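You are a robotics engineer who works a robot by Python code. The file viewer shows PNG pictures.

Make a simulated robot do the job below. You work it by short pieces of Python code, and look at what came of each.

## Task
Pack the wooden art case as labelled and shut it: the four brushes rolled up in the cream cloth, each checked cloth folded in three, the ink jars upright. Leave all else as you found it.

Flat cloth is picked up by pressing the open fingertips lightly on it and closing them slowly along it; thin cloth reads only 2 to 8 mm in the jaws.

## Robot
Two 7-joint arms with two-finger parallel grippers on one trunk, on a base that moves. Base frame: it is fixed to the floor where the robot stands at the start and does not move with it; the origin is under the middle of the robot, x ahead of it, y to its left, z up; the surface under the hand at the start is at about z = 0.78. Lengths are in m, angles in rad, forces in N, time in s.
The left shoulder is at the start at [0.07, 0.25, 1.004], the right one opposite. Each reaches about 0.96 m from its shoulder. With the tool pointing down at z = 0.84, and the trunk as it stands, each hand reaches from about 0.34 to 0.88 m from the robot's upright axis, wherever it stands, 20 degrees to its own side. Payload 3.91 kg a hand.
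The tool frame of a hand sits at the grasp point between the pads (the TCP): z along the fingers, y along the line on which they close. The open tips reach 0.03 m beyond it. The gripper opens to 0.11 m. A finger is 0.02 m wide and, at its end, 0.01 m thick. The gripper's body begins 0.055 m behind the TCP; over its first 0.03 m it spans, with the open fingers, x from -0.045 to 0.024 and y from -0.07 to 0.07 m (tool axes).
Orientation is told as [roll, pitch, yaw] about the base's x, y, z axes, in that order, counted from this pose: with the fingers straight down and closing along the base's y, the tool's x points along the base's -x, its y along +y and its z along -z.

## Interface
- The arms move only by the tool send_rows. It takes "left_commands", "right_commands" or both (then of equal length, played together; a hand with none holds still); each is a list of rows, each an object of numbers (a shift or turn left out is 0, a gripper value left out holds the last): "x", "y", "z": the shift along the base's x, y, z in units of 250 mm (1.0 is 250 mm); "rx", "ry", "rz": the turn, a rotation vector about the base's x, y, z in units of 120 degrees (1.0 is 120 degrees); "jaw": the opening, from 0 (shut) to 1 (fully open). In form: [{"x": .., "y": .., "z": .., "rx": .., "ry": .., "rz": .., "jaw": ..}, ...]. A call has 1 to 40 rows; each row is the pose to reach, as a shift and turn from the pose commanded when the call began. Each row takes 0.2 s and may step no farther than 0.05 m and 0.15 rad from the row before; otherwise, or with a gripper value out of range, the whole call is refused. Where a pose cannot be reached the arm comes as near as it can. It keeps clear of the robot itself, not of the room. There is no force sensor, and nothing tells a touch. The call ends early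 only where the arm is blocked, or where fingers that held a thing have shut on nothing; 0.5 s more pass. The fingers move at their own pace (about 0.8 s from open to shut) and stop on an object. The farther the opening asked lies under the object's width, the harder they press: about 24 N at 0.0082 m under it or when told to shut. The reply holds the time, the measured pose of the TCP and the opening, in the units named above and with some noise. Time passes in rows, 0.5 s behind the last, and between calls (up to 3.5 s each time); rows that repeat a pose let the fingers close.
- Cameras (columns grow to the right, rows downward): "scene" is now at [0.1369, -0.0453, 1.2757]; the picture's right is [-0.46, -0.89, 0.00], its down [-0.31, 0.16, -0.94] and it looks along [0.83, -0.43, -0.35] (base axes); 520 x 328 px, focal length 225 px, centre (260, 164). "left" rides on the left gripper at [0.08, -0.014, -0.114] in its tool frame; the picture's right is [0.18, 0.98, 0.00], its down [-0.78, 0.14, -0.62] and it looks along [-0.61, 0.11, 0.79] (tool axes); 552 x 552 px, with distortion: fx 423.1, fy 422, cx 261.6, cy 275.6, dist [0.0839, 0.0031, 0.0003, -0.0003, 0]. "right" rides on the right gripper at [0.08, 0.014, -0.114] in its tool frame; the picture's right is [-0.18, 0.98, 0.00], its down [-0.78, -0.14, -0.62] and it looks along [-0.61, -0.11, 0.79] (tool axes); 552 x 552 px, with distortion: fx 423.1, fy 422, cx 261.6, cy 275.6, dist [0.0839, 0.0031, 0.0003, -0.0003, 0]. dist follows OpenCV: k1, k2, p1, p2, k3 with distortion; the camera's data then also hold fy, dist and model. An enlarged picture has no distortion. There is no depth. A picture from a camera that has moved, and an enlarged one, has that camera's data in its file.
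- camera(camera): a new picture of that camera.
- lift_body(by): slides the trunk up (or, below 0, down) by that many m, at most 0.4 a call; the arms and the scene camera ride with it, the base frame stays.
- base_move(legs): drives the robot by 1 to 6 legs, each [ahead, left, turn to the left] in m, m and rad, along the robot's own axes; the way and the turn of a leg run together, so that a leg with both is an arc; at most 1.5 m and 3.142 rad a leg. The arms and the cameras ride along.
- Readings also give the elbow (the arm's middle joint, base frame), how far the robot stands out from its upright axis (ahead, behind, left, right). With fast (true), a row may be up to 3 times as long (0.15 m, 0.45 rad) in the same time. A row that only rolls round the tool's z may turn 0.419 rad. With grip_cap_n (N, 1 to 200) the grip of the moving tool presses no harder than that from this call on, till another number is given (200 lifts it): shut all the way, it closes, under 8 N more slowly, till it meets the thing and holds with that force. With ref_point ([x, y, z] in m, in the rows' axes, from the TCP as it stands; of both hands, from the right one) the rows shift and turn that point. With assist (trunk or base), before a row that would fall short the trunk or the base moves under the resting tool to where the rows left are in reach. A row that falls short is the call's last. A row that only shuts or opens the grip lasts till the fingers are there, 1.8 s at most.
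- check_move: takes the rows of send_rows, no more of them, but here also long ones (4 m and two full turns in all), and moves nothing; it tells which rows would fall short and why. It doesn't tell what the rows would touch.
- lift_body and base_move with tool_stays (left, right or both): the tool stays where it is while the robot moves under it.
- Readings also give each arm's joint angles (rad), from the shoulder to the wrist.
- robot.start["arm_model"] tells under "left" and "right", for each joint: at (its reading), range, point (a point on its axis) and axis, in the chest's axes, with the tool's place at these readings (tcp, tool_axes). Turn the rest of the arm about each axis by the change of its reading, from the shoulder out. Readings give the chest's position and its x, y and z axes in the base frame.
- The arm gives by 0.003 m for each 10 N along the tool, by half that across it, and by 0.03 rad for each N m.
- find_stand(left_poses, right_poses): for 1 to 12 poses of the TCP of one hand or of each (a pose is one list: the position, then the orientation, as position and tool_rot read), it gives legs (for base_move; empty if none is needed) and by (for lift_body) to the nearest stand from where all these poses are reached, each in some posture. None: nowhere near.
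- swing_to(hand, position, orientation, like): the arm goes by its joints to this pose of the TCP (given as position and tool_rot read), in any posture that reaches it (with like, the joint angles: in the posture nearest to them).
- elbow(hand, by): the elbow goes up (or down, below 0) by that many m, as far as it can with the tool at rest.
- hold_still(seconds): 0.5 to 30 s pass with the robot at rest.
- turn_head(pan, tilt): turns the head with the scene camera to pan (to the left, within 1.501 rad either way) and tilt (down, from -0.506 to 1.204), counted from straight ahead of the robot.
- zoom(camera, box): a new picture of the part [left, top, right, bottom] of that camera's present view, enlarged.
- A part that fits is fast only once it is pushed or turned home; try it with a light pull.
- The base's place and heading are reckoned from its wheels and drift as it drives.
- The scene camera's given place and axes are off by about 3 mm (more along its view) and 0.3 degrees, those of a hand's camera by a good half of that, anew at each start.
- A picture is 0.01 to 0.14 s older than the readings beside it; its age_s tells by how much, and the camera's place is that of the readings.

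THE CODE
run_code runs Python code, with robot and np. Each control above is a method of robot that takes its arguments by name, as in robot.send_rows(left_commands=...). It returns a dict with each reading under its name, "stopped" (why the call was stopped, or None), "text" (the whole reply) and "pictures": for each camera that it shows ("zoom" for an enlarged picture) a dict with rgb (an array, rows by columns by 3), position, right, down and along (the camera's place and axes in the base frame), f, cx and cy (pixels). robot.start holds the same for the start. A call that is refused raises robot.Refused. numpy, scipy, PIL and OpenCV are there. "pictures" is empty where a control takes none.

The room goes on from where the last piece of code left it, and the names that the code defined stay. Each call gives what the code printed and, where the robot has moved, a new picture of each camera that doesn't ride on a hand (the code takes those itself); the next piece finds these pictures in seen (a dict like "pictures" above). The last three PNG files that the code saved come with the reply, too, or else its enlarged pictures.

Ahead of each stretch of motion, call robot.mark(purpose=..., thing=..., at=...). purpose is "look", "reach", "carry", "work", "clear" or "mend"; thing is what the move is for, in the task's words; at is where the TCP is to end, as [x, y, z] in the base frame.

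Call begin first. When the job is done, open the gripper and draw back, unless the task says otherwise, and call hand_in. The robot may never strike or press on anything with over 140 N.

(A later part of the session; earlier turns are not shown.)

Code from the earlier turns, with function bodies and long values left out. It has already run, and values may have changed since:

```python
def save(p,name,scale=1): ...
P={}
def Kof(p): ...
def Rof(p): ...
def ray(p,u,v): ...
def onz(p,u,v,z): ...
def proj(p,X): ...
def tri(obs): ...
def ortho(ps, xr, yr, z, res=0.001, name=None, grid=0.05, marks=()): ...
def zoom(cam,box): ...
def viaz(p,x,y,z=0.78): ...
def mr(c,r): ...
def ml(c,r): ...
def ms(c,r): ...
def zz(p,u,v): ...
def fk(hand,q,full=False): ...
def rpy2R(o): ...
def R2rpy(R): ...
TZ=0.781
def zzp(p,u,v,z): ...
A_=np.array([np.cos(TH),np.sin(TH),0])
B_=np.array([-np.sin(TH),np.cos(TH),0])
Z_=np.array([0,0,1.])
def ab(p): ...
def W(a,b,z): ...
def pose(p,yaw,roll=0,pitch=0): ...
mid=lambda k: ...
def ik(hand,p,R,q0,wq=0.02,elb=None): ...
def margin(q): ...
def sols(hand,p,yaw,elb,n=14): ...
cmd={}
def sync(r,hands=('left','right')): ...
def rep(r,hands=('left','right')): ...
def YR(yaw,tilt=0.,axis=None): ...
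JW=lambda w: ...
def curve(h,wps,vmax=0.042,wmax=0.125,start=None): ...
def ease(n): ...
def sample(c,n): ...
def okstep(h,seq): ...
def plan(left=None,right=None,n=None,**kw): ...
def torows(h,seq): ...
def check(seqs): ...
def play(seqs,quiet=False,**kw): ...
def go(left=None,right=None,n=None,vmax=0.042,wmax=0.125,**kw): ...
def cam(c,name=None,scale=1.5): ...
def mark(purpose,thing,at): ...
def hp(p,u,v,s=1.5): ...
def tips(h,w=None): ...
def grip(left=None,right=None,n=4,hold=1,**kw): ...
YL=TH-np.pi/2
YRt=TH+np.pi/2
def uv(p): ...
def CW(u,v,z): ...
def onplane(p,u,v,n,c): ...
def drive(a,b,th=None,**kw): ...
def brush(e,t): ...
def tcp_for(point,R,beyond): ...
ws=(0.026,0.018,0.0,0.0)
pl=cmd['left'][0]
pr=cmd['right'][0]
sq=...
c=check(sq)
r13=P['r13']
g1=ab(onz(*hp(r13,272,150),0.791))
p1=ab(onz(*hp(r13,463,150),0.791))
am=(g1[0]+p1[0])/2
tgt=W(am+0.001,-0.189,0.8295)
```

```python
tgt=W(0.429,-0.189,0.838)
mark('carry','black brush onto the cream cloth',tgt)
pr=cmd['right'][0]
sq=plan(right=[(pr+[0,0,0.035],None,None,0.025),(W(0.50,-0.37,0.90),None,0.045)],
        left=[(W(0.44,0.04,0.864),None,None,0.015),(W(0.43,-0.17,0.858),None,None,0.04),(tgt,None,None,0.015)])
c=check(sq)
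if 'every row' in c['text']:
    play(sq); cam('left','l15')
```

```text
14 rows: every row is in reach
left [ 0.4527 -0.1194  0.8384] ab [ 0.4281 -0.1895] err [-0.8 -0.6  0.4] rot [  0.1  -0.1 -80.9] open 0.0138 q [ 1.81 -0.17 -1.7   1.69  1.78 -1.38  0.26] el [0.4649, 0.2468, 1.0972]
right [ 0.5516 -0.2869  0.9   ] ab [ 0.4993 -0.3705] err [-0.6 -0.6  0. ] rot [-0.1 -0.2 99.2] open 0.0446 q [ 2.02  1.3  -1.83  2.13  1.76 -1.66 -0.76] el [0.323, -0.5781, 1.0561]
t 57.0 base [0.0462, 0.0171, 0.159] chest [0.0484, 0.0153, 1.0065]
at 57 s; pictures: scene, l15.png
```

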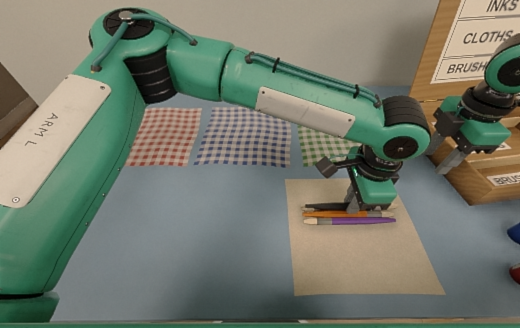

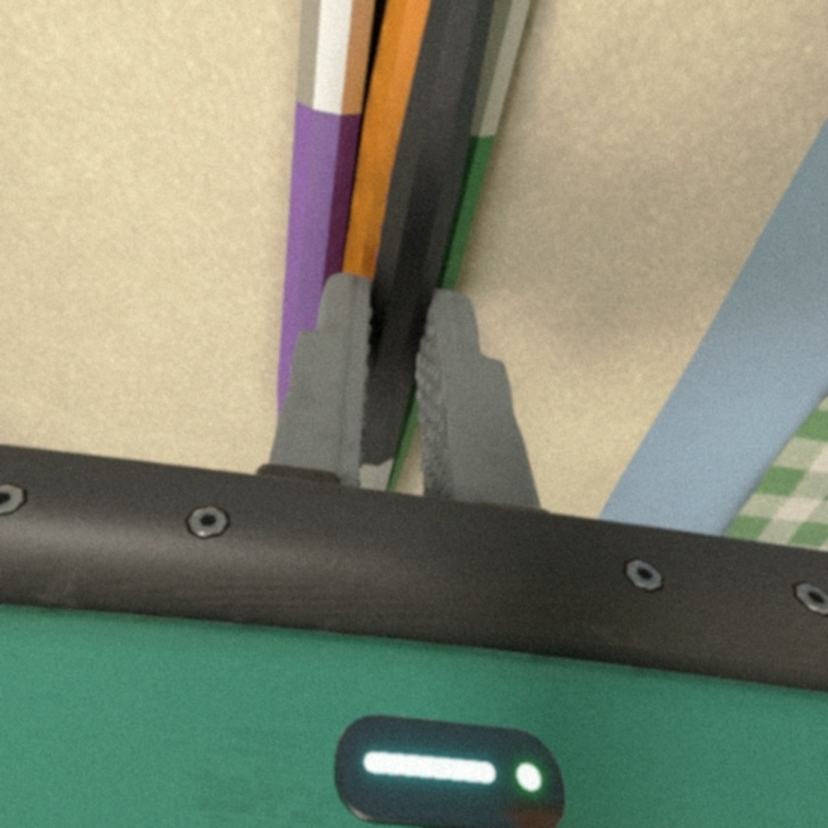

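```python
l15=P['l15']
p1=ab(onz(*hp(l15,292,150),0.791));g1=ab(onz(*hp(l15,493,150),0.791));print(p1,g1)
tgt=W(g1[0]-0.0155,-0.189,0.8285);print(ab(tgt))
mark('carry','black brush onto the cream cloth',tgt)
go(left=[(tgt,None,None,0.005)])
mark('clear','black brush',W(0.48,-0.06,0.90))
grip(left=0.024,n=3)
cam('left','l16')
go(left=[(tgt+[0,0,0.035],None,None,0.025),(W(0.49,-0.08,0.90),None,0.045)])
cam('left','l17');cam('right','r17');
```

```text
[ 0.3977 -0.1589] [ 0.445  -0.1504]
[ 0.4295 -0.189 ]
left [ 0.4537 -0.1188  0.8284] ab [ 0.4292 -0.1891] err [-0.3 -0.1 -0.1] rot [  0.2  -0.1 -80.9] open 0.0138 q [ 1.8  -0.17 -1.71  1.69  1.77 -1.36  0.26] el [0.466, 0.2459, 1.0909]
t 57.9 base [0.0462, 0.0171, 0.159] chest [0.0484, 0.0152, 1.0065]
left [ 0.4536 -0.1192  0.8286] ab [ 0.429  -0.1894] err [-0.4 -0.5  0.1] rot [  0.1   0.  -80.9] open 0.0237 q [ 1.8  -0.17 -1.71  1.69  1.77 -1.37  0.26] el [0.466, 0.2459, 1.0909]
t 58.9 base [0.0462, 0.0171, 0.159] chest [0.0484, 0.0152, 1.0065]
left [ 0.4959 -0.0019  0.9   ] ab [ 0.4894 -0.0803] err [-0.6 -0.4  0. ] rot [  0.    0.  -80.9] open 0.0453 q [ 1.87  0.13 -1.64  1.82  1.85 -1.47  0.09] el [0.448, 0.3659, 1.122]
t 61.2 base [0.0462, 0.0171, 0.159] chest [0.0484, 0.0158, 1.0062]
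at 61 s; pictures: scene, l16.png, l17.png, r17.png
```

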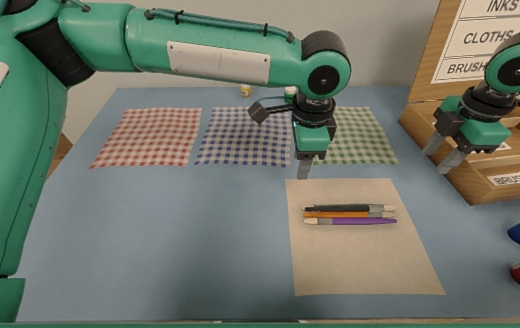

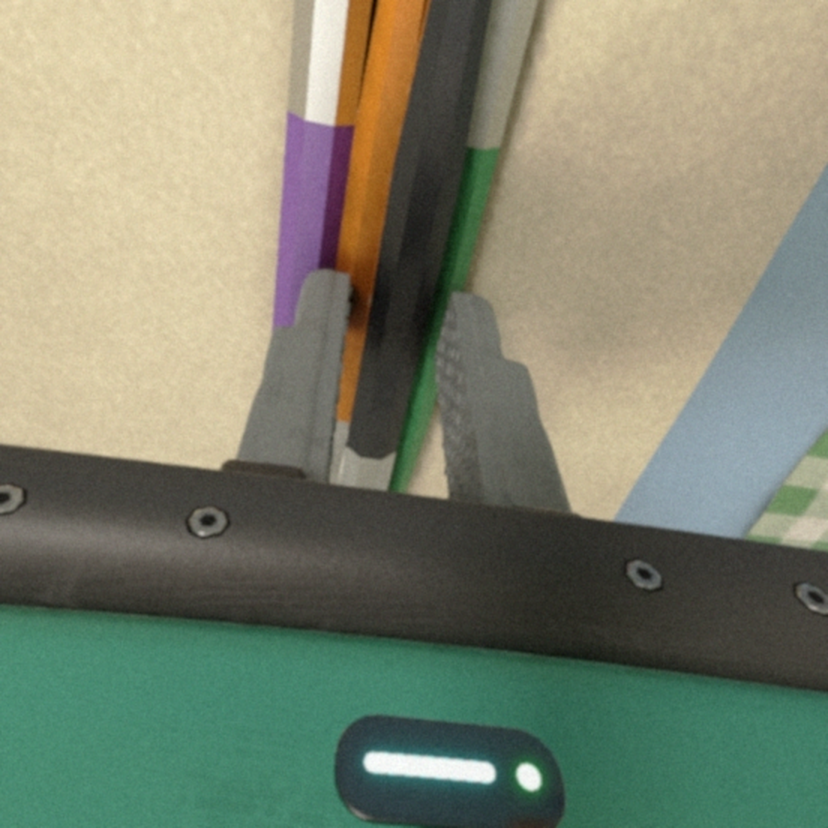

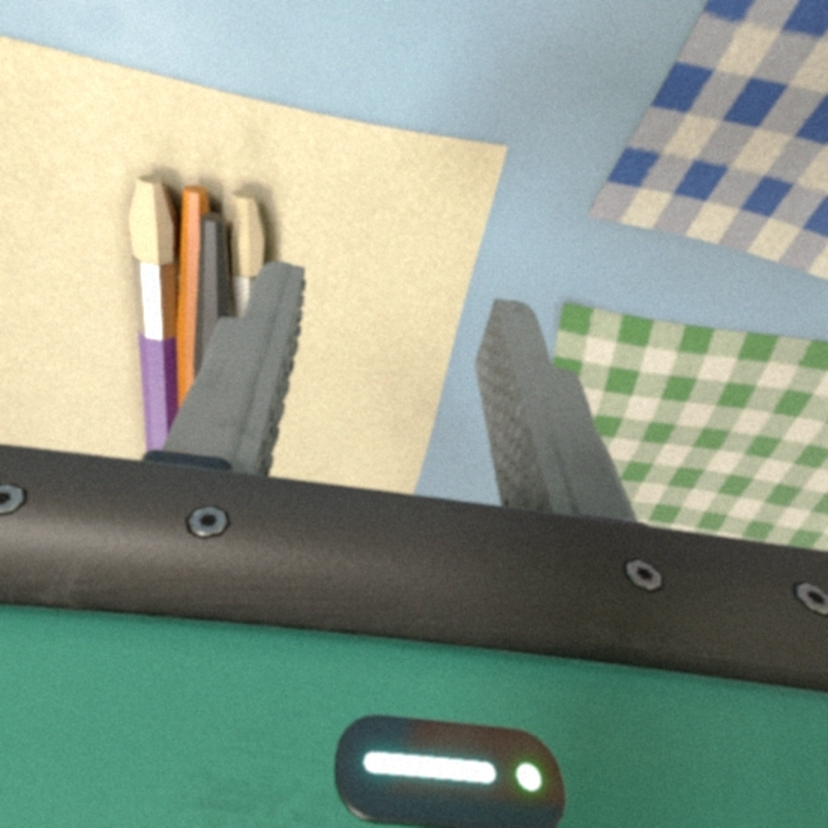

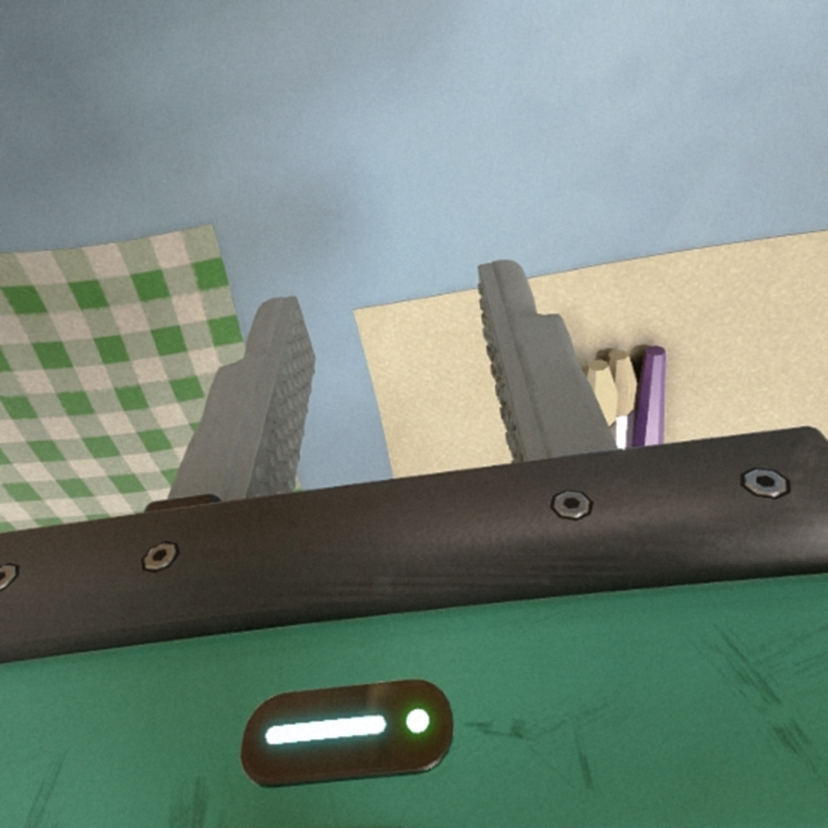

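```python
mark('reach','far edge of the cream cloth',W(0.50,-0.10,0.812))
r=drive(-0.11,-0.19,tool_stays='both')
print(r['stopped'])
cam('scene','s5');cam('left','l18');cam('right','r18');
```

```text
left [0.496  0.0037 0.9001] ab [ 0.4903 -0.0748] err [0. 0. 0.] rot [  0.   -0.1 -80.9] open 0.0453 q [ 1.83  0.53 -1.7   1.66  1.79 -1.55 -0.46] el [0.2608, 0.294, 1.095]
right [ 0.5504 -0.2815  0.9007] ab [ 0.499 -0.365] err [0. 0. 0.] rot [-0.1  0.  99. ] open 0.0446 q [ 1.9   0.64 -1.8   1.66  1.82 -1.51 -0.59] el [0.3721, -0.609, 1.1091]
t 66.9 base [-0.0814, -0.1981, 0.149] chest [-0.0776, -0.1993, 1.0068]
leg [-0.158 -0.2   -0.   ] base ab [-0.1117 -0.1827]
None
at 67 s; pictures: scene, s5.png, l18.png, r18.png
```

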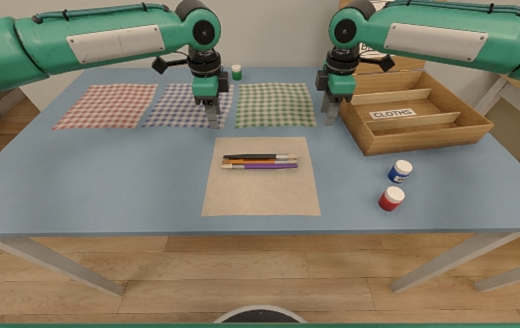

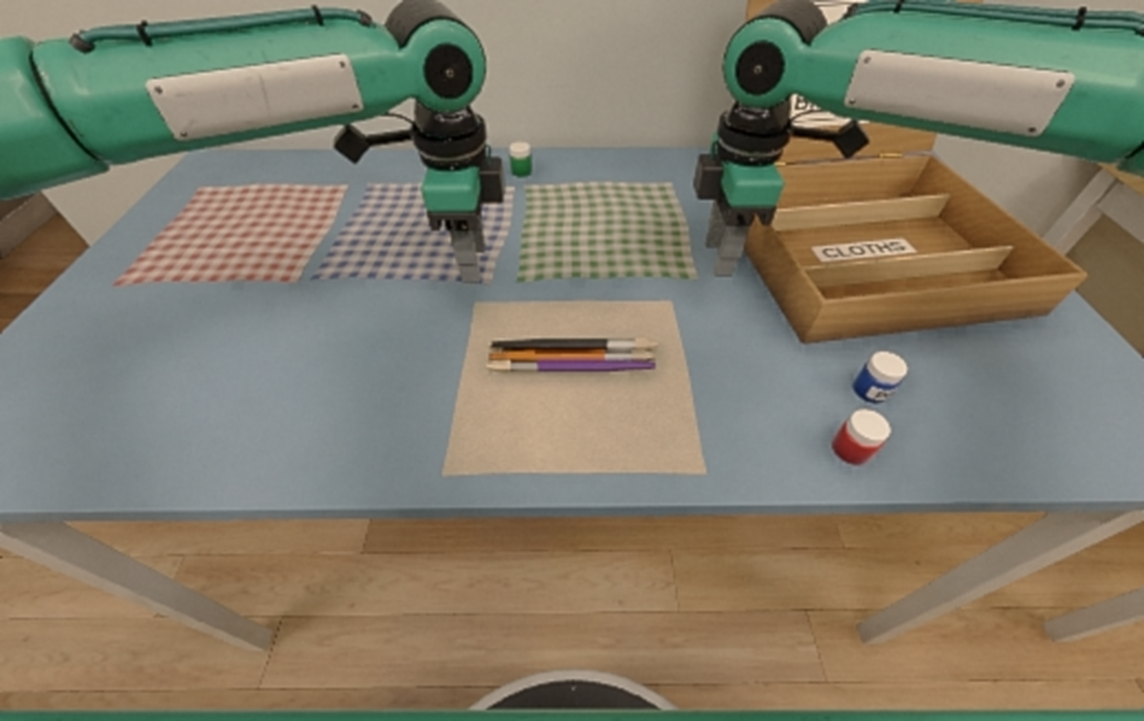

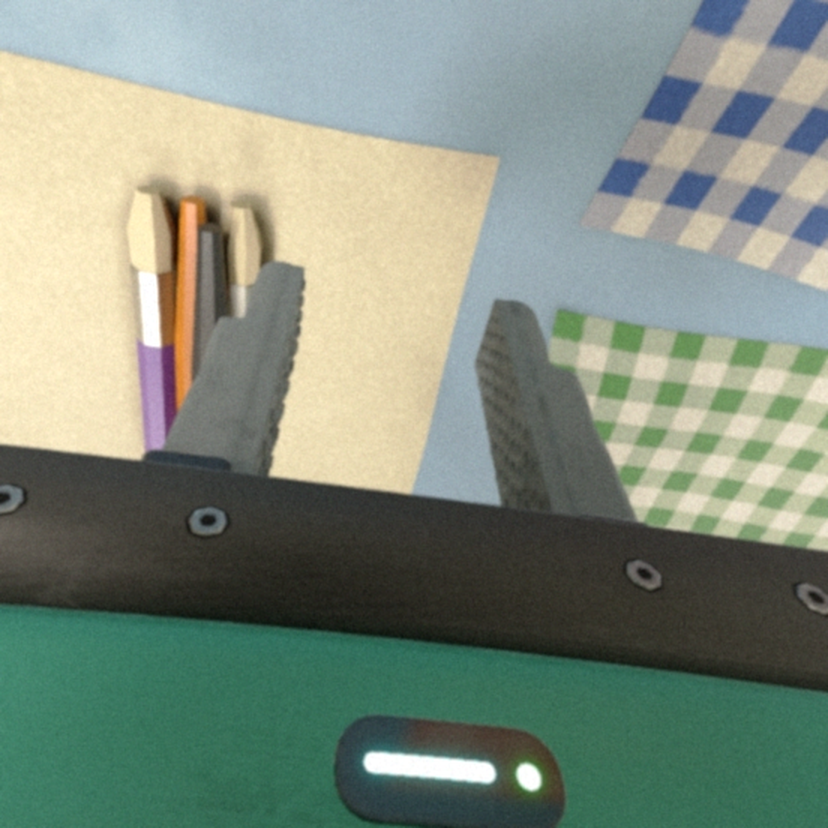

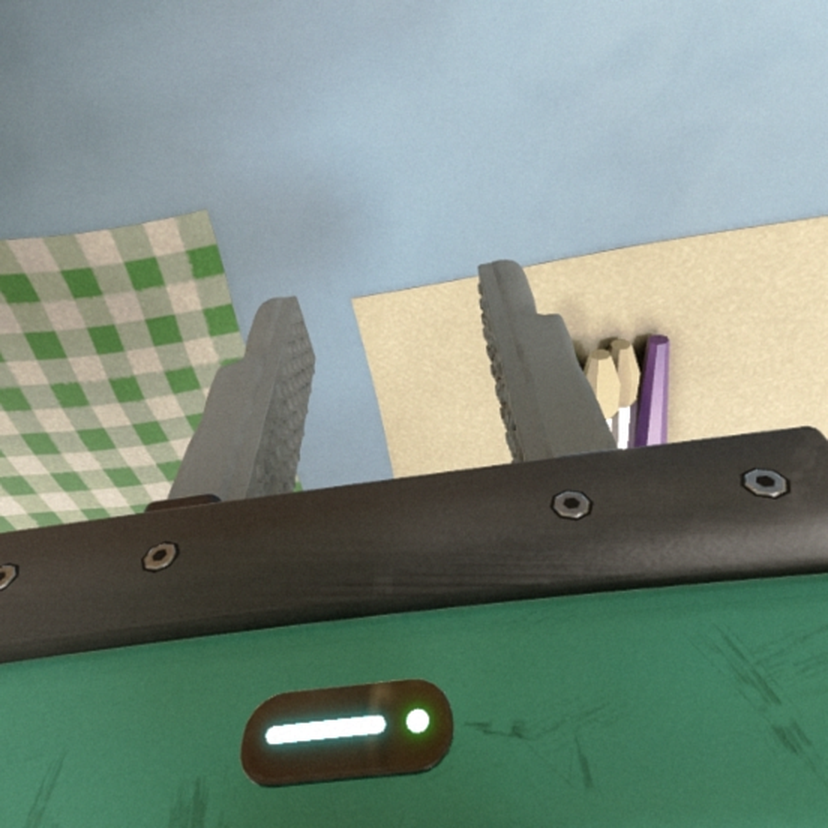

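```python
def ortho2(ps,o,e1,e2,r1,r2,z,res=0.0005,name=None,grid=0.02,marks=()):
    # up = e1, left = e2
    if isinstance(ps,dict): ps=[ps]
    q=[]
    Rm=np.stack([e1,e2,Z_])
    for p in ps:
        p2=dict(p);p2['position']=Rm@(p['position']-o)
        for k in ('right','down','along'): p2[k]=Rm@p[k]
        q.append(p2)
    return ortho(q,r1,r2,z,res,name,grid,marks)
def tmap(ps,ar,br,z=TZ,**kw): return ortho2(ps,np.zeros(3),A_,B_,ar,br,z,**kw)
l18,r18=P['l18'],P['r18']
print('L far corner',ab(onz(*hp(l18,499,157),0.783)),'edge',ab(onz(*hp(l18,440,380),0.783)))
print('R far corner',ab(onz(*hp(r18,352,299),0.783)),'edge',ab(onz(*hp(r18,390,470),0.783)))
s5=P['s5']
for u,v in ((474,302),(671,301),(706,473),(443,473)): print(ab(onz(*hp(s5,u,v,2.2),0.782)))
```

```text
L far corner [ 0.5232 -0.0549] edge [ 0.5243 -0.1503]
R far corner [ 0.5228 -0.3271] edge [ 0.525 -0.231]
[ 0.5229 -0.055 ]
[ 0.5233 -0.3221]
[ 0.2645 -0.3222]
[ 0.2662 -0.0555]
at 67 s; pictures: none, as the robot has not moved
```

```python
bl,br_=-0.189+0.085,-0.189-0.087
ac=0.4995
mark('reach','far edge of the cream cloth',W(ac,bl,0.811))
r=go(left=[(W(ac,bl,0.84),YR(YL),0.034),(W(ac,bl,0.817),None,None,0.015),(W(ac,bl,0.811),None,None,0.004)],
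     right=[(W(ac,br_-0.005,0.85),YR(YRt),0.034),(W(ac,br_,0.817),None,None,0.015),(W(ac,br_,0.811),None,None,0.004)])
cam('left','l19');cam('right','r19');
```

```text
left [ 0.509  -0.0256  0.8115] ab [ 0.4985 -0.1058] err [-0.7 -1.9  0.5] rot [ -0.1   0.  -81. ] open 0.0345 q [ 1.7   0.45 -1.76  1.61  1.69 -1.43 -0.43] el [0.287, 0.2691, 1.0529]
right [ 0.537  -0.1934  0.814 ] ab [ 0.4997 -0.2759] err [0.1 0.1 3. ] rot [-0.1  0.  99. ] open 0.0336 q [ 1.76  0.45 -1.83  1.61  1.73 -1.39 -0.45] el [0.408, -0.5358, 1.0711]
t 69.5 base [-0.0814, -0.198, 0.149] chest [-0.0781, -0.1994, 1.0069]
at 69 s; pictures: scene, l19.png, r19.png
```

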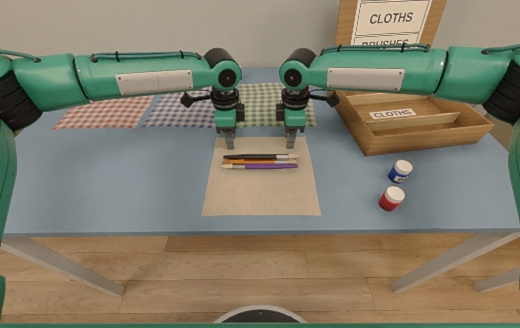

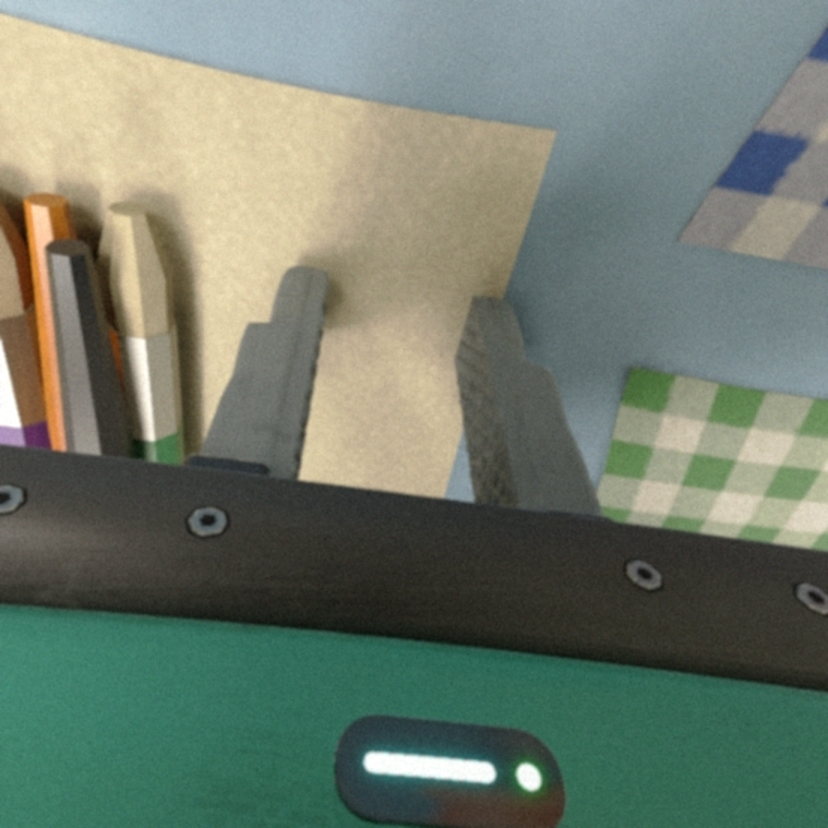

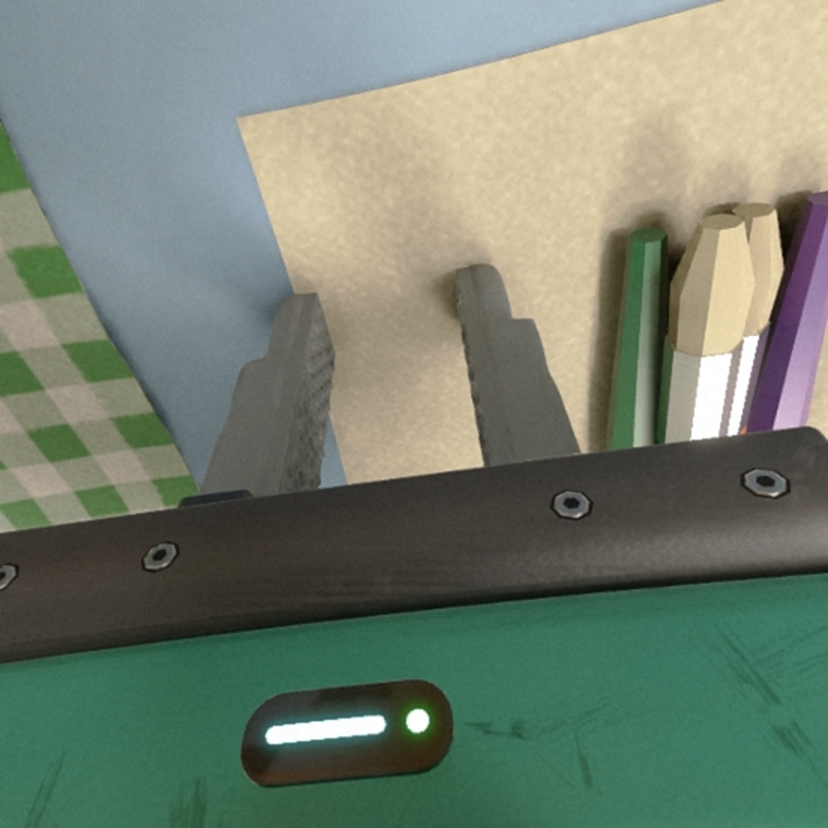

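```python
def pinch(w0,w1,n,zl,zr,shift=np.zeros(3),hold=0,**kw):
    seqs={}
    for h,zq in (('left',zl),('right',zr)):
        if zq is None: continue
        p,R,j=cmd[h];s=[]
        p=p.copy();p[2]=zq
        s.append((p.copy(),R,JW(w0)))
        for i in range(1,n+1):
            s.append((p+shift*i/n,R,JW(w0+(w1-w0)*i/n)))
        s+=[s[-1]]*hold
        seqs[h]=s
    return play(seqs,**kw)
mark('work','far edge of the cream cloth',W(0.483,bl,0.811))
r=pinch(0.034,0.018,4,0.8095,0.8122,-0.008*A_)
cam('left','l20');cam('right','r20');
a=zoom('scene',[200,115,325,195]);save(a,'a.png',2)
```

```text
left [ 0.5017 -0.0259  0.8106] ab [ 0.4913 -0.1049] err [-0.1 -0.9  1.1] rot [  0.   -0.1 -81. ] open 0.0184 q [ 1.7   0.46 -1.76  1.64  1.68 -1.43 -0.41] el [0.2839, 0.273, 1.0531]
right [ 0.5297 -0.194   0.8141] ab [ 0.4924 -0.2753] err [0.7 0.8 1.9] rot [-0.3  0.  99.1] open 0.0175 q [ 1.76  0.46 -1.83  1.64  1.72 -1.38 -0.43] el [0.407, -0.54, 1.072]
t 70.7 base [-0.0814, -0.198, 0.149] chest [-0.0777, -0.1991, 1.0069]
at 71 s; pictures: scene, l20.png, r20.png, a.png
```

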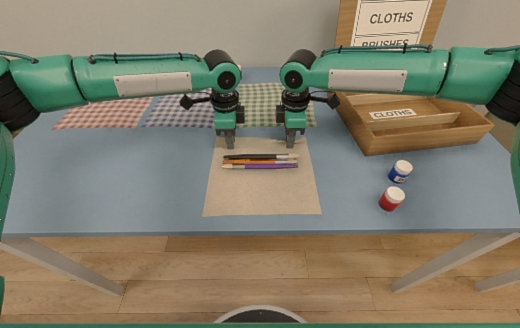

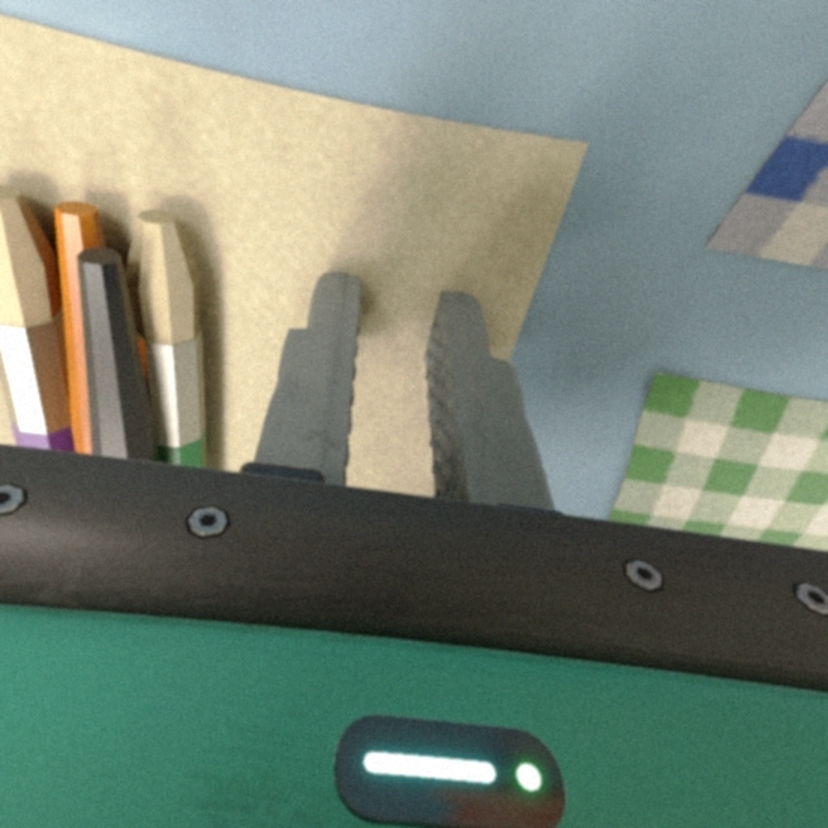

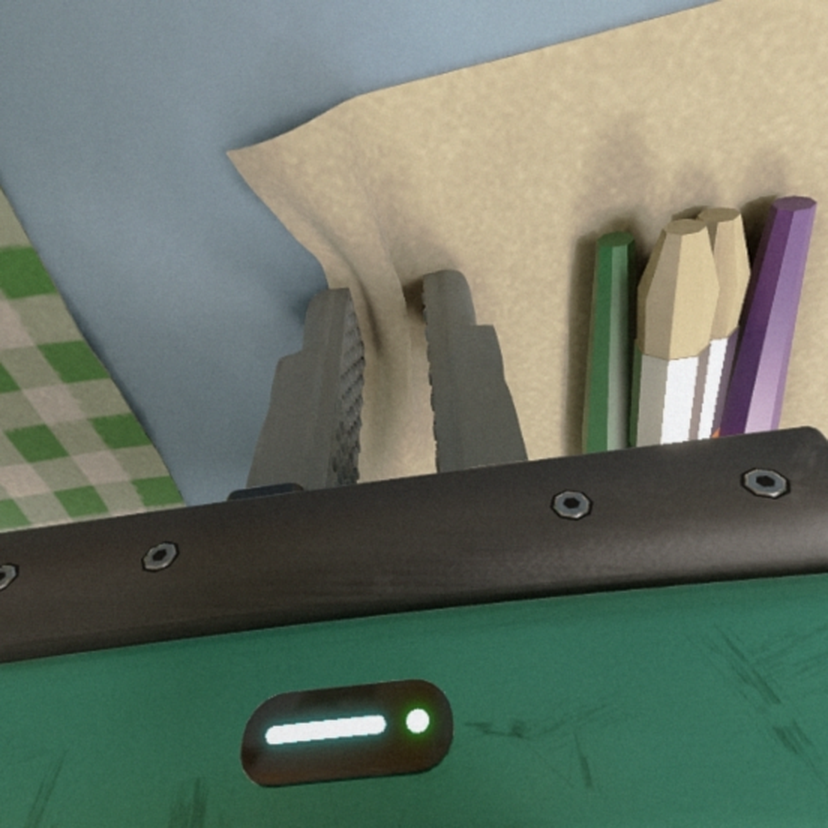

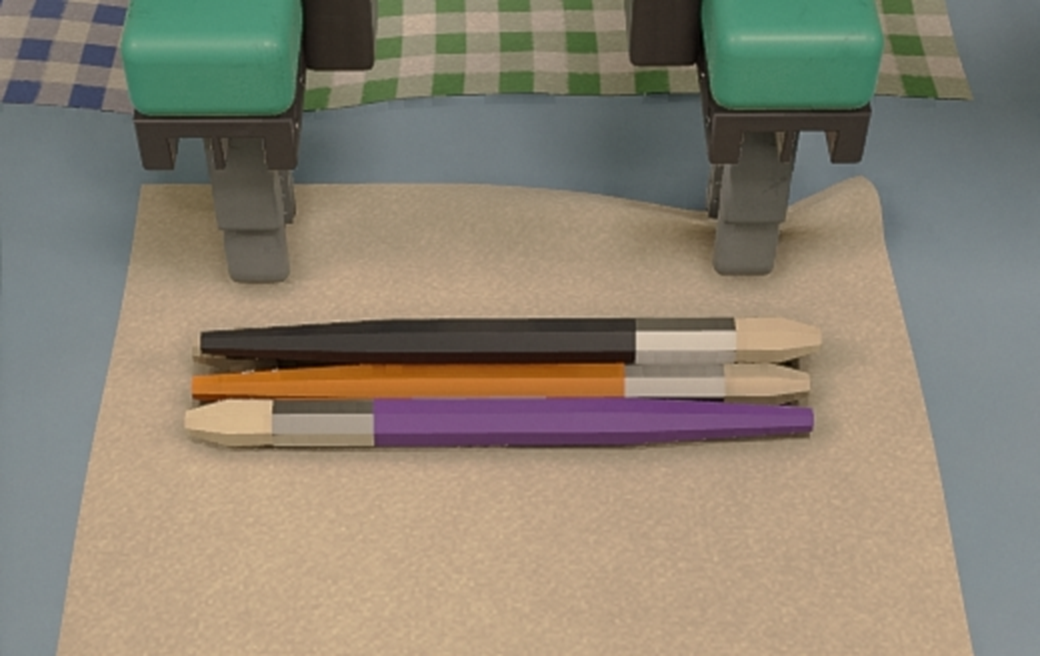

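```python
mark('mend','far edge of the cream cloth',W(0.483,bl,0.811))
pl=cmd['left'][0];RLc=cmd['left'][1]
s=[(pl+[0,0,0.006],RLc,JW(0.018)),(W(0.496,bl,0.816),RLc,JW(0.028)),(W(0.4995,bl,0.815),RLc,JW(0.034)),(W(0.4995,bl,0.811),RLc,JW(0.034)),(W(0.4995,bl,0.8072),RLc,JW(0.034))]
play({'left':s})
r=pinch(0.034,0.018,4,0.8072,None,-0.008*A_)
cam('left','l20');cam('right','r20');
a=zoom('scene',[200,115,325,195]);save(a,'a.png',2)
```

```text
left [ 0.5095 -0.025   0.8091] ab [ 0.4991 -0.1053] err [-0.2 -1.3  1.9] rot [  0.   -0.1 -81. ] open 0.0345 q [ 1.7   0.46 -1.76  1.61  1.68 -1.43 -0.43] el [0.287, 0.2692, 1.05]
t 72.0 base [-0.0814, -0.198, 0.149] chest [-0.0779, -0.1991, 1.007]
left [ 0.5021 -0.0262  0.8094] ab [ 0.4916 -0.1053] err [ 0.3 -1.2  2.2] rot [  0.   -0.1 -81. ] open 0.0173 q [ 1.7   0.46 -1.76  1.64  1.67 -1.43 -0.41] el [0.285, 0.272, 1.05]
t 73.3 base [-0.0814, -0.198, 0.149] chest [-0.0779, -0.1992, 1.0069]
at 73 s; pictures: scene, l20.png, r20.png, a.png
```

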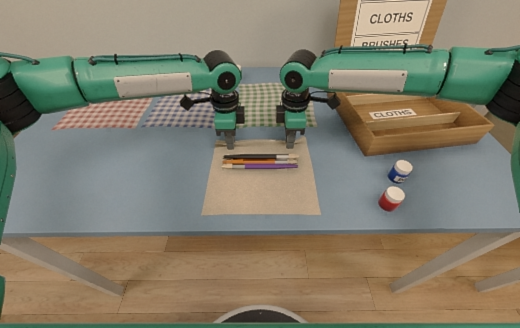

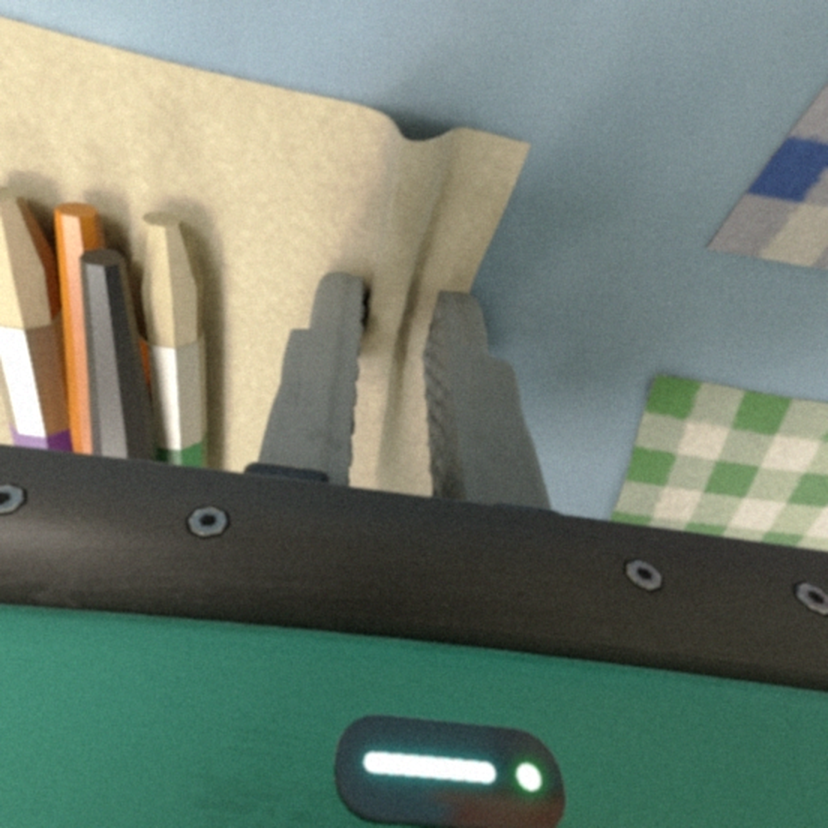

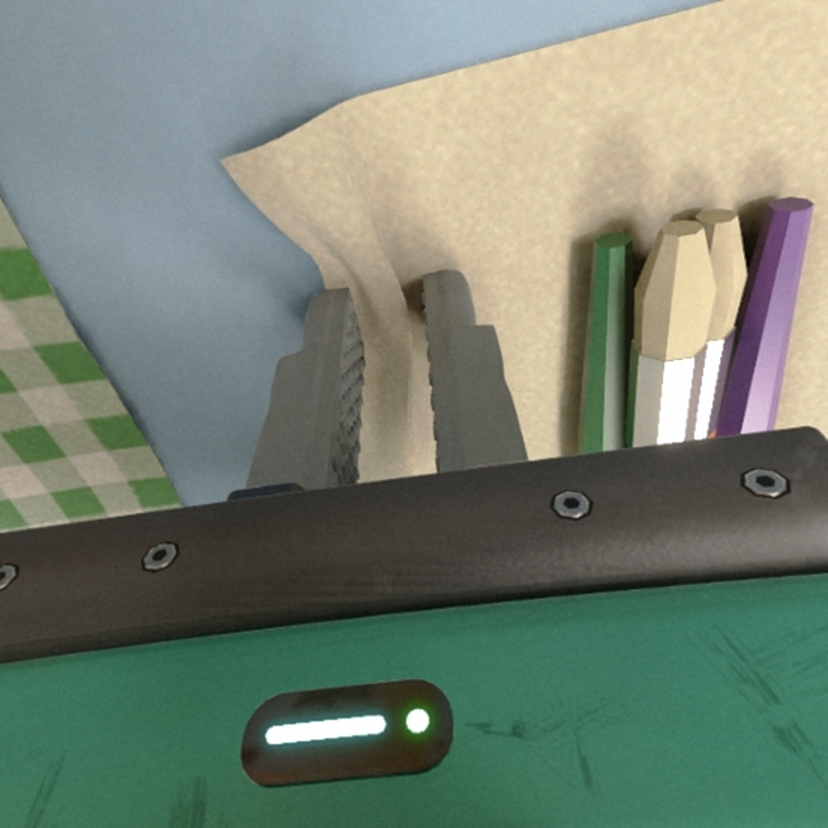

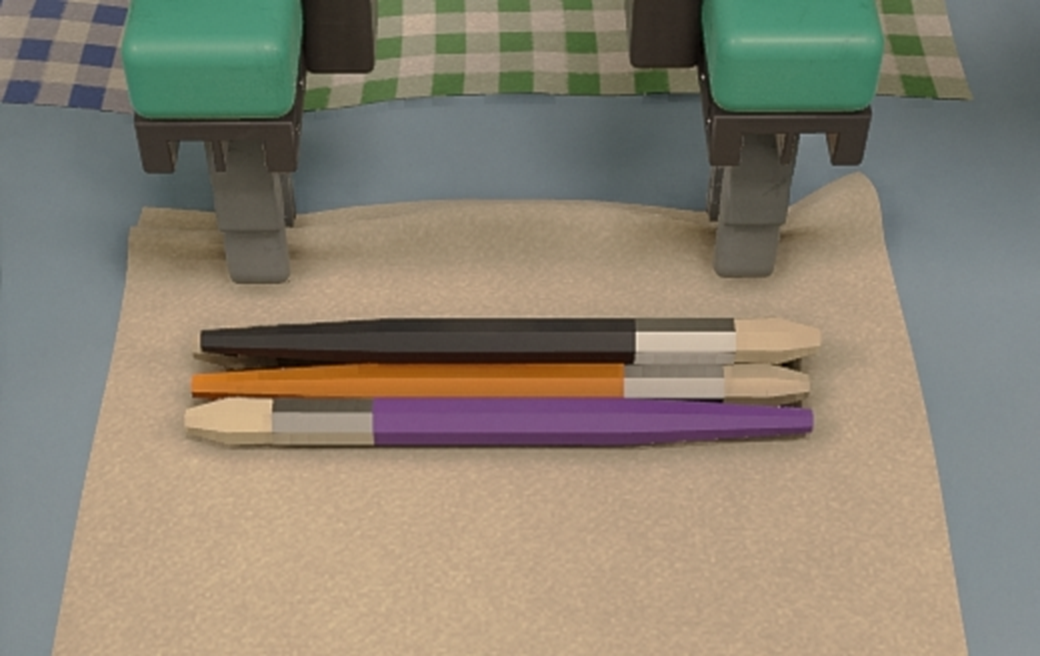

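```python
mark('work','far edge of the cream cloth',W(0.483,bl,0.83))
r=pinch(0.018,0.0,4,0.8072,0.8122,-0.007*A_,hold=1)
cam('left','l21');cam('right','r21');
if min(r['left_opening'],r['right_opening'])>0.0005 or True:
    ac=ab(cmd['left'][0])[0]
    r=go(left=[(W(ac-0.004,bl,0.829),None,None,0.007)],right=[(W(ac-0.004,br_,0.834),None,None,0.007)])
    cam('left','l22');cam('right','r22');
    a=zoom('scene',[200,115,325,195]);save(a,'a.png',2)
```

```text
left [ 0.4947 -0.0272  0.8093] ab [ 0.4842 -0.1051] err [-0.2 -1.1  2.1] rot [ -0.1  -0.1 -81. ] open 0.0069 q [ 1.71  0.47 -1.78  1.66  1.68 -1.42 -0.39] el [0.2829, 0.2741, 1.0552]
right [ 0.5225 -0.1956  0.8139] ab [ 0.485  -0.2758] err [0.4 0.3 1.7] rot [-0.4 -0.1 99.1] open 0.0067 q [ 1.78  0.47 -1.85  1.67  1.73 -1.37 -0.42] el [0.4049, -0.5431, 1.0758]
t 74.7 base [-0.0814, -0.198, 0.149] chest [-0.0781, -0.1992, 1.0061]
left [ 0.4907 -0.0282  0.8298] ab [ 0.4801 -0.1055] err [-0.2 -1.5  0.8] rot [ -0.1  -0.1 -81. ] open 0.0069 q [ 1.74  0.48 -1.75  1.68  1.71 -1.45 -0.38] el [0.2799, 0.2761, 1.0641]
right [ 0.5177 -0.198   0.8334] ab [ 0.4799 -0.2774] err [-0.4 -1.5 -0.6] rot [-0.2 -0.1 99.1] open 0.0067 q [ 1.8   0.48 -1.83  1.69  1.75 -1.4  -0.41] el [0.4021, -0.5479, 1.0839]
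t 76.8 base [-0.0814, -0.198, 0.149] chest [-0.0776, -0.1993, 1.0061]
at 77 s; pictures: scene, l22.png, r22.png, a.png
```

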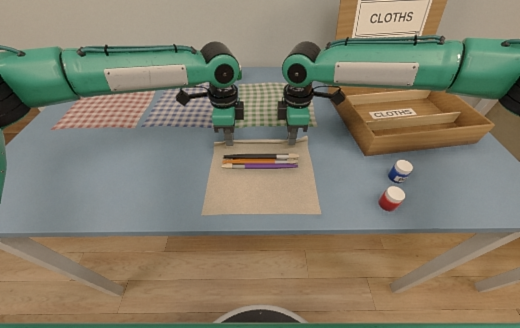

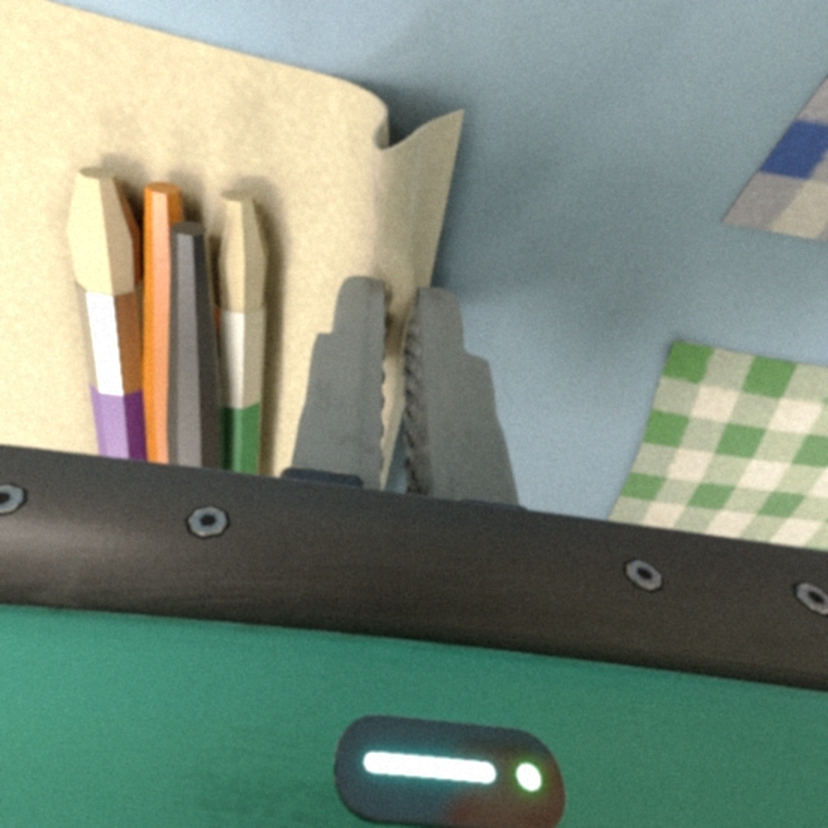

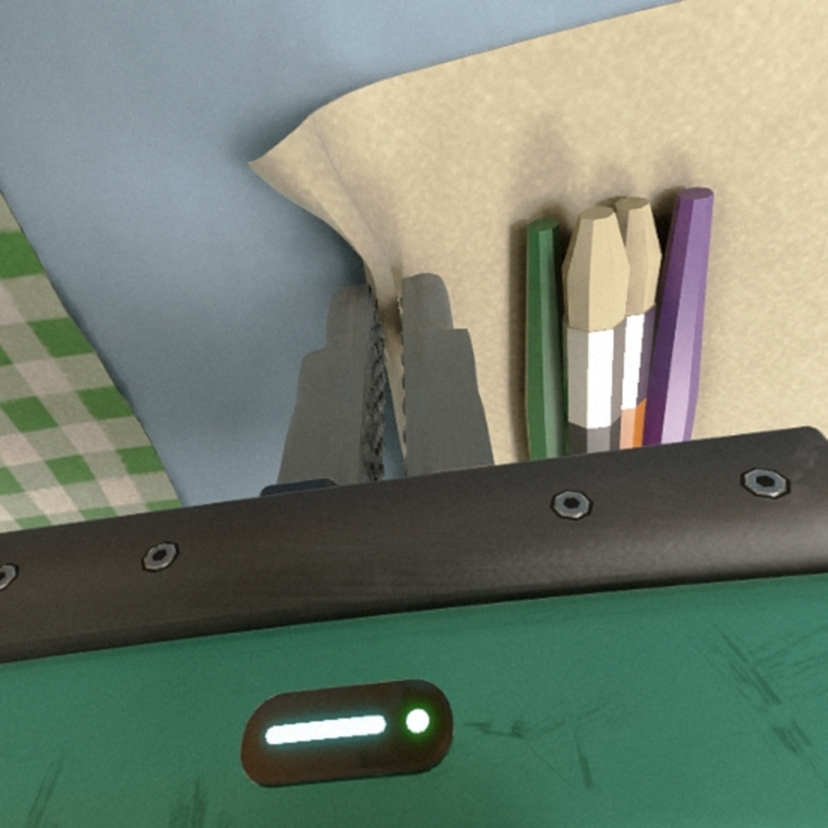

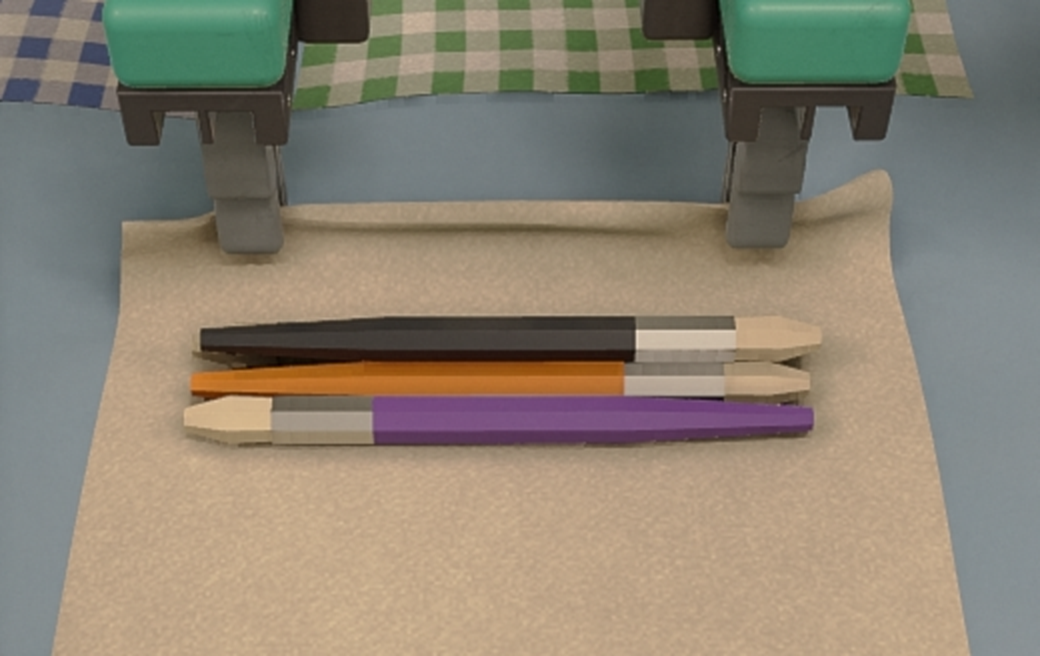

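```python
Z0={'left':0.7793,'right':0.784}
YAW={'left':YL,'right':YRt}
def tp(h,a,b,ht,tilt=0,w=None,v=None):
    # tilt>0: hand leans toward the robot
    R=YR(YAW[h],np.radians(-tilt),B_)
    p=W(a,b,Z0[h]+ht)-0.03*R[:,2]
    return (p,R,w) if v is None else (p,R,w,v)
def both(pts,bl,br):
    return dict(left=[tp('left',q[0],bl,*q[1:]) for q in pts],right=[tp('right',q[0],br,*q[1:]) for q in pts])
full=plan(**both([(0.462,0.040,10,None,0.008),(0.438,0.050,28,None,0.008),(0.415,0.047,45,None,0.008)],bl,br_))
c=check(full)
mark('work','cream cloth, rolled over the brushes',tp('left',0.415,bl,0.047,45)[0])
if 'every row' in c['text']:
    go(**both([(0.462,0.040,10,None,0.008),(0.438,0.050,28,None,0.008)],bl,br_))
    cam('left','l23');cam('right','r23');
    a=zoom('scene',[200,115,325,195]);save(a,'a.png',2)
```

```text
13 rows: every row is in reach
left [ 0.4353 -0.0373  0.8567] ab [ 0.4239 -0.1057] err [ 0.3 -1.7  0.9] rot [ 28.    0.2 -81. ] open 0.0069 q [ 1.84  0.55 -1.81  2.13  1.22 -1.38  0.06] el [0.2553, 0.2999, 1.0981]
right [ 0.4618 -0.2066  0.8609] ab [ 0.4233 -0.277 ] err [-0.4 -1.1  0.4] rot [-28.    0.1  99.1] open 0.0062 q [ 1.92  0.56 -1.89  2.13  1.25 -1.31  0.06] el [0.3809, -0.58, 1.1229]
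t 79.6 base [-0.0814, -0.198, 0.149] chest [-0.0779, -0.1995, 1.0072]
at 80 s; pictures: scene, l23.png, r23.png, a.png
```

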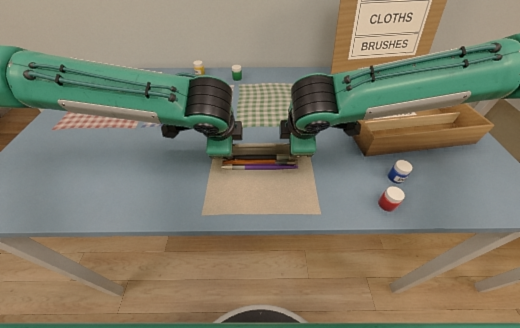

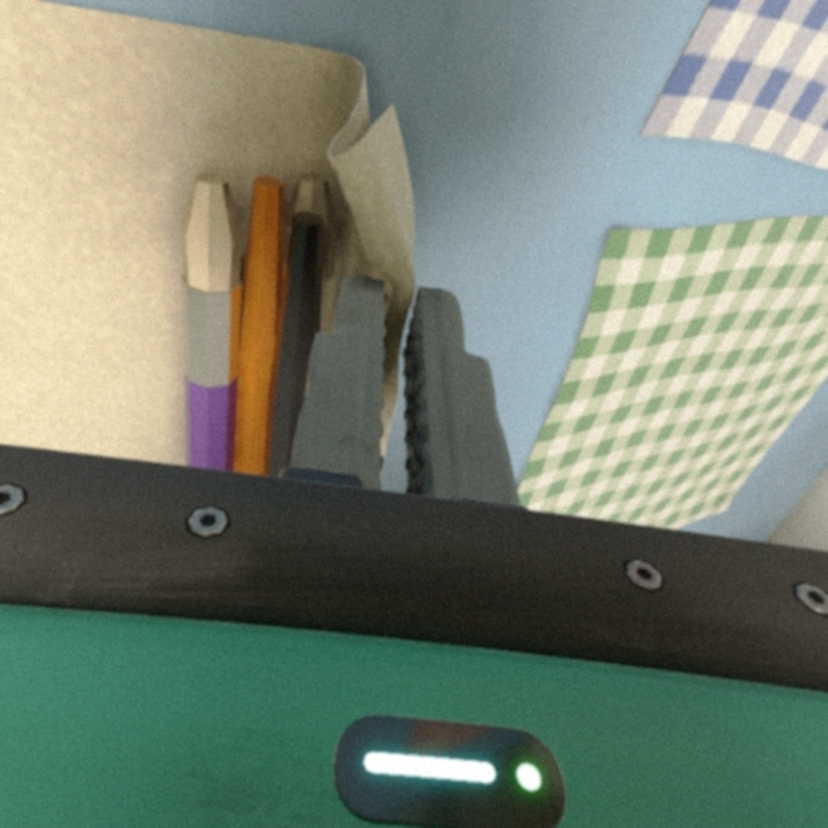

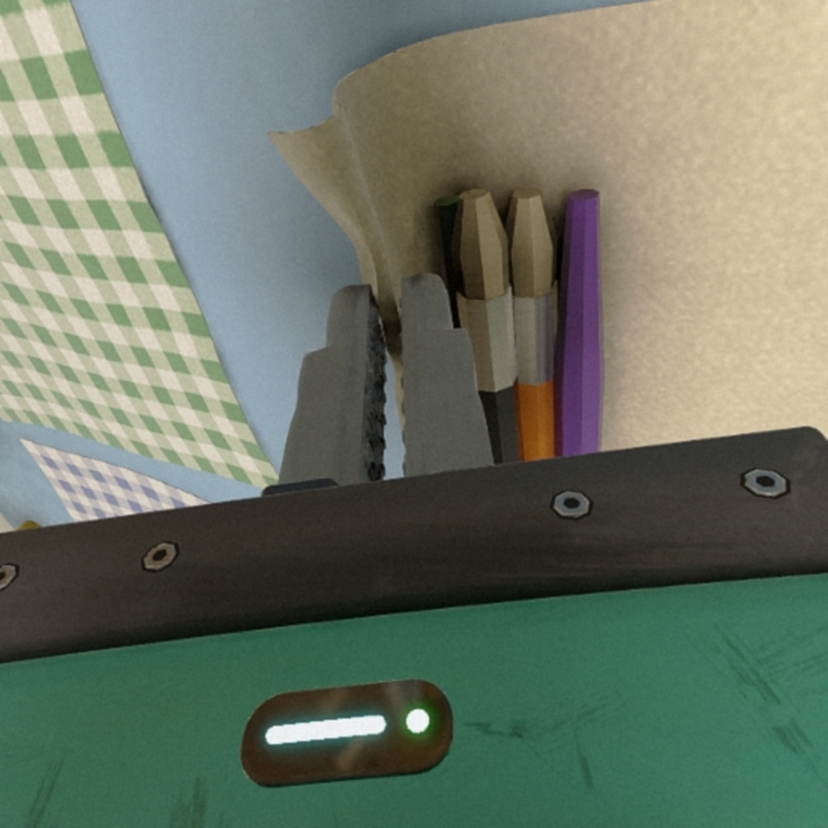

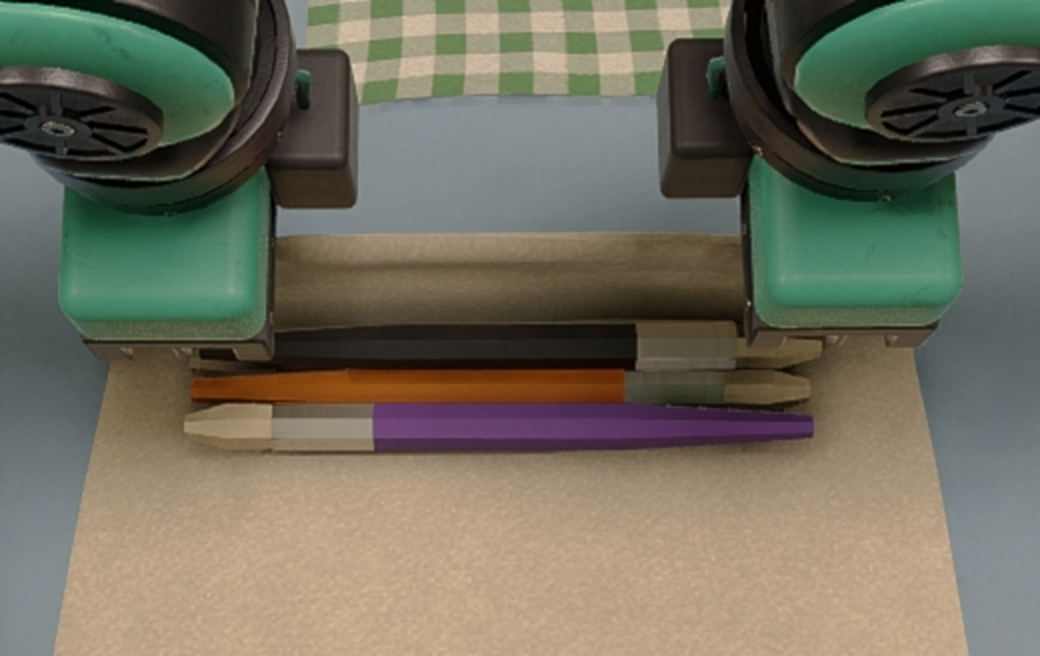

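```python
def look(n,box=[200,115,325,205]):
    cam('left','l%s'%n);cam('right','r%s'%n)
    a=zoom('scene',box);P['z%s'%n]=a;save(a,'z%s.png'%n,2)
go(**both([(0.422,0.050,38,None,0.008),(0.405,0.046,48,None,0.008)],bl,br_))
look(24)
```

```text
left [ 0.3943 -0.0436  0.8464] ab [ 0.3824 -0.1054] err [-0.  -1.4  1. ] rot [ 47.9  -0.1 -81.2] open 0.0069 q [ 1.82  0.51 -1.92  2.37  0.76 -1.54  0.4 ] el [0.268, 0.2871, 1.09]
right [ 0.4216 -0.214   0.8498] ab [ 0.3824 -0.278 ] err [ 0.1 -2.  -0.3] rot [-48.    0.1  99.1] open 0.0021 q [ 1.9   0.51 -1.99  2.38  0.78 -1.48  0.43] el [0.3901, -0.563, 1.1149]
t 81.5 base [-0.0814, -0.198, 0.149] chest [-0.0782, -0.1994, 1.007]
at 82 s; pictures: scene, l24.png, r24.png, z24.png
```

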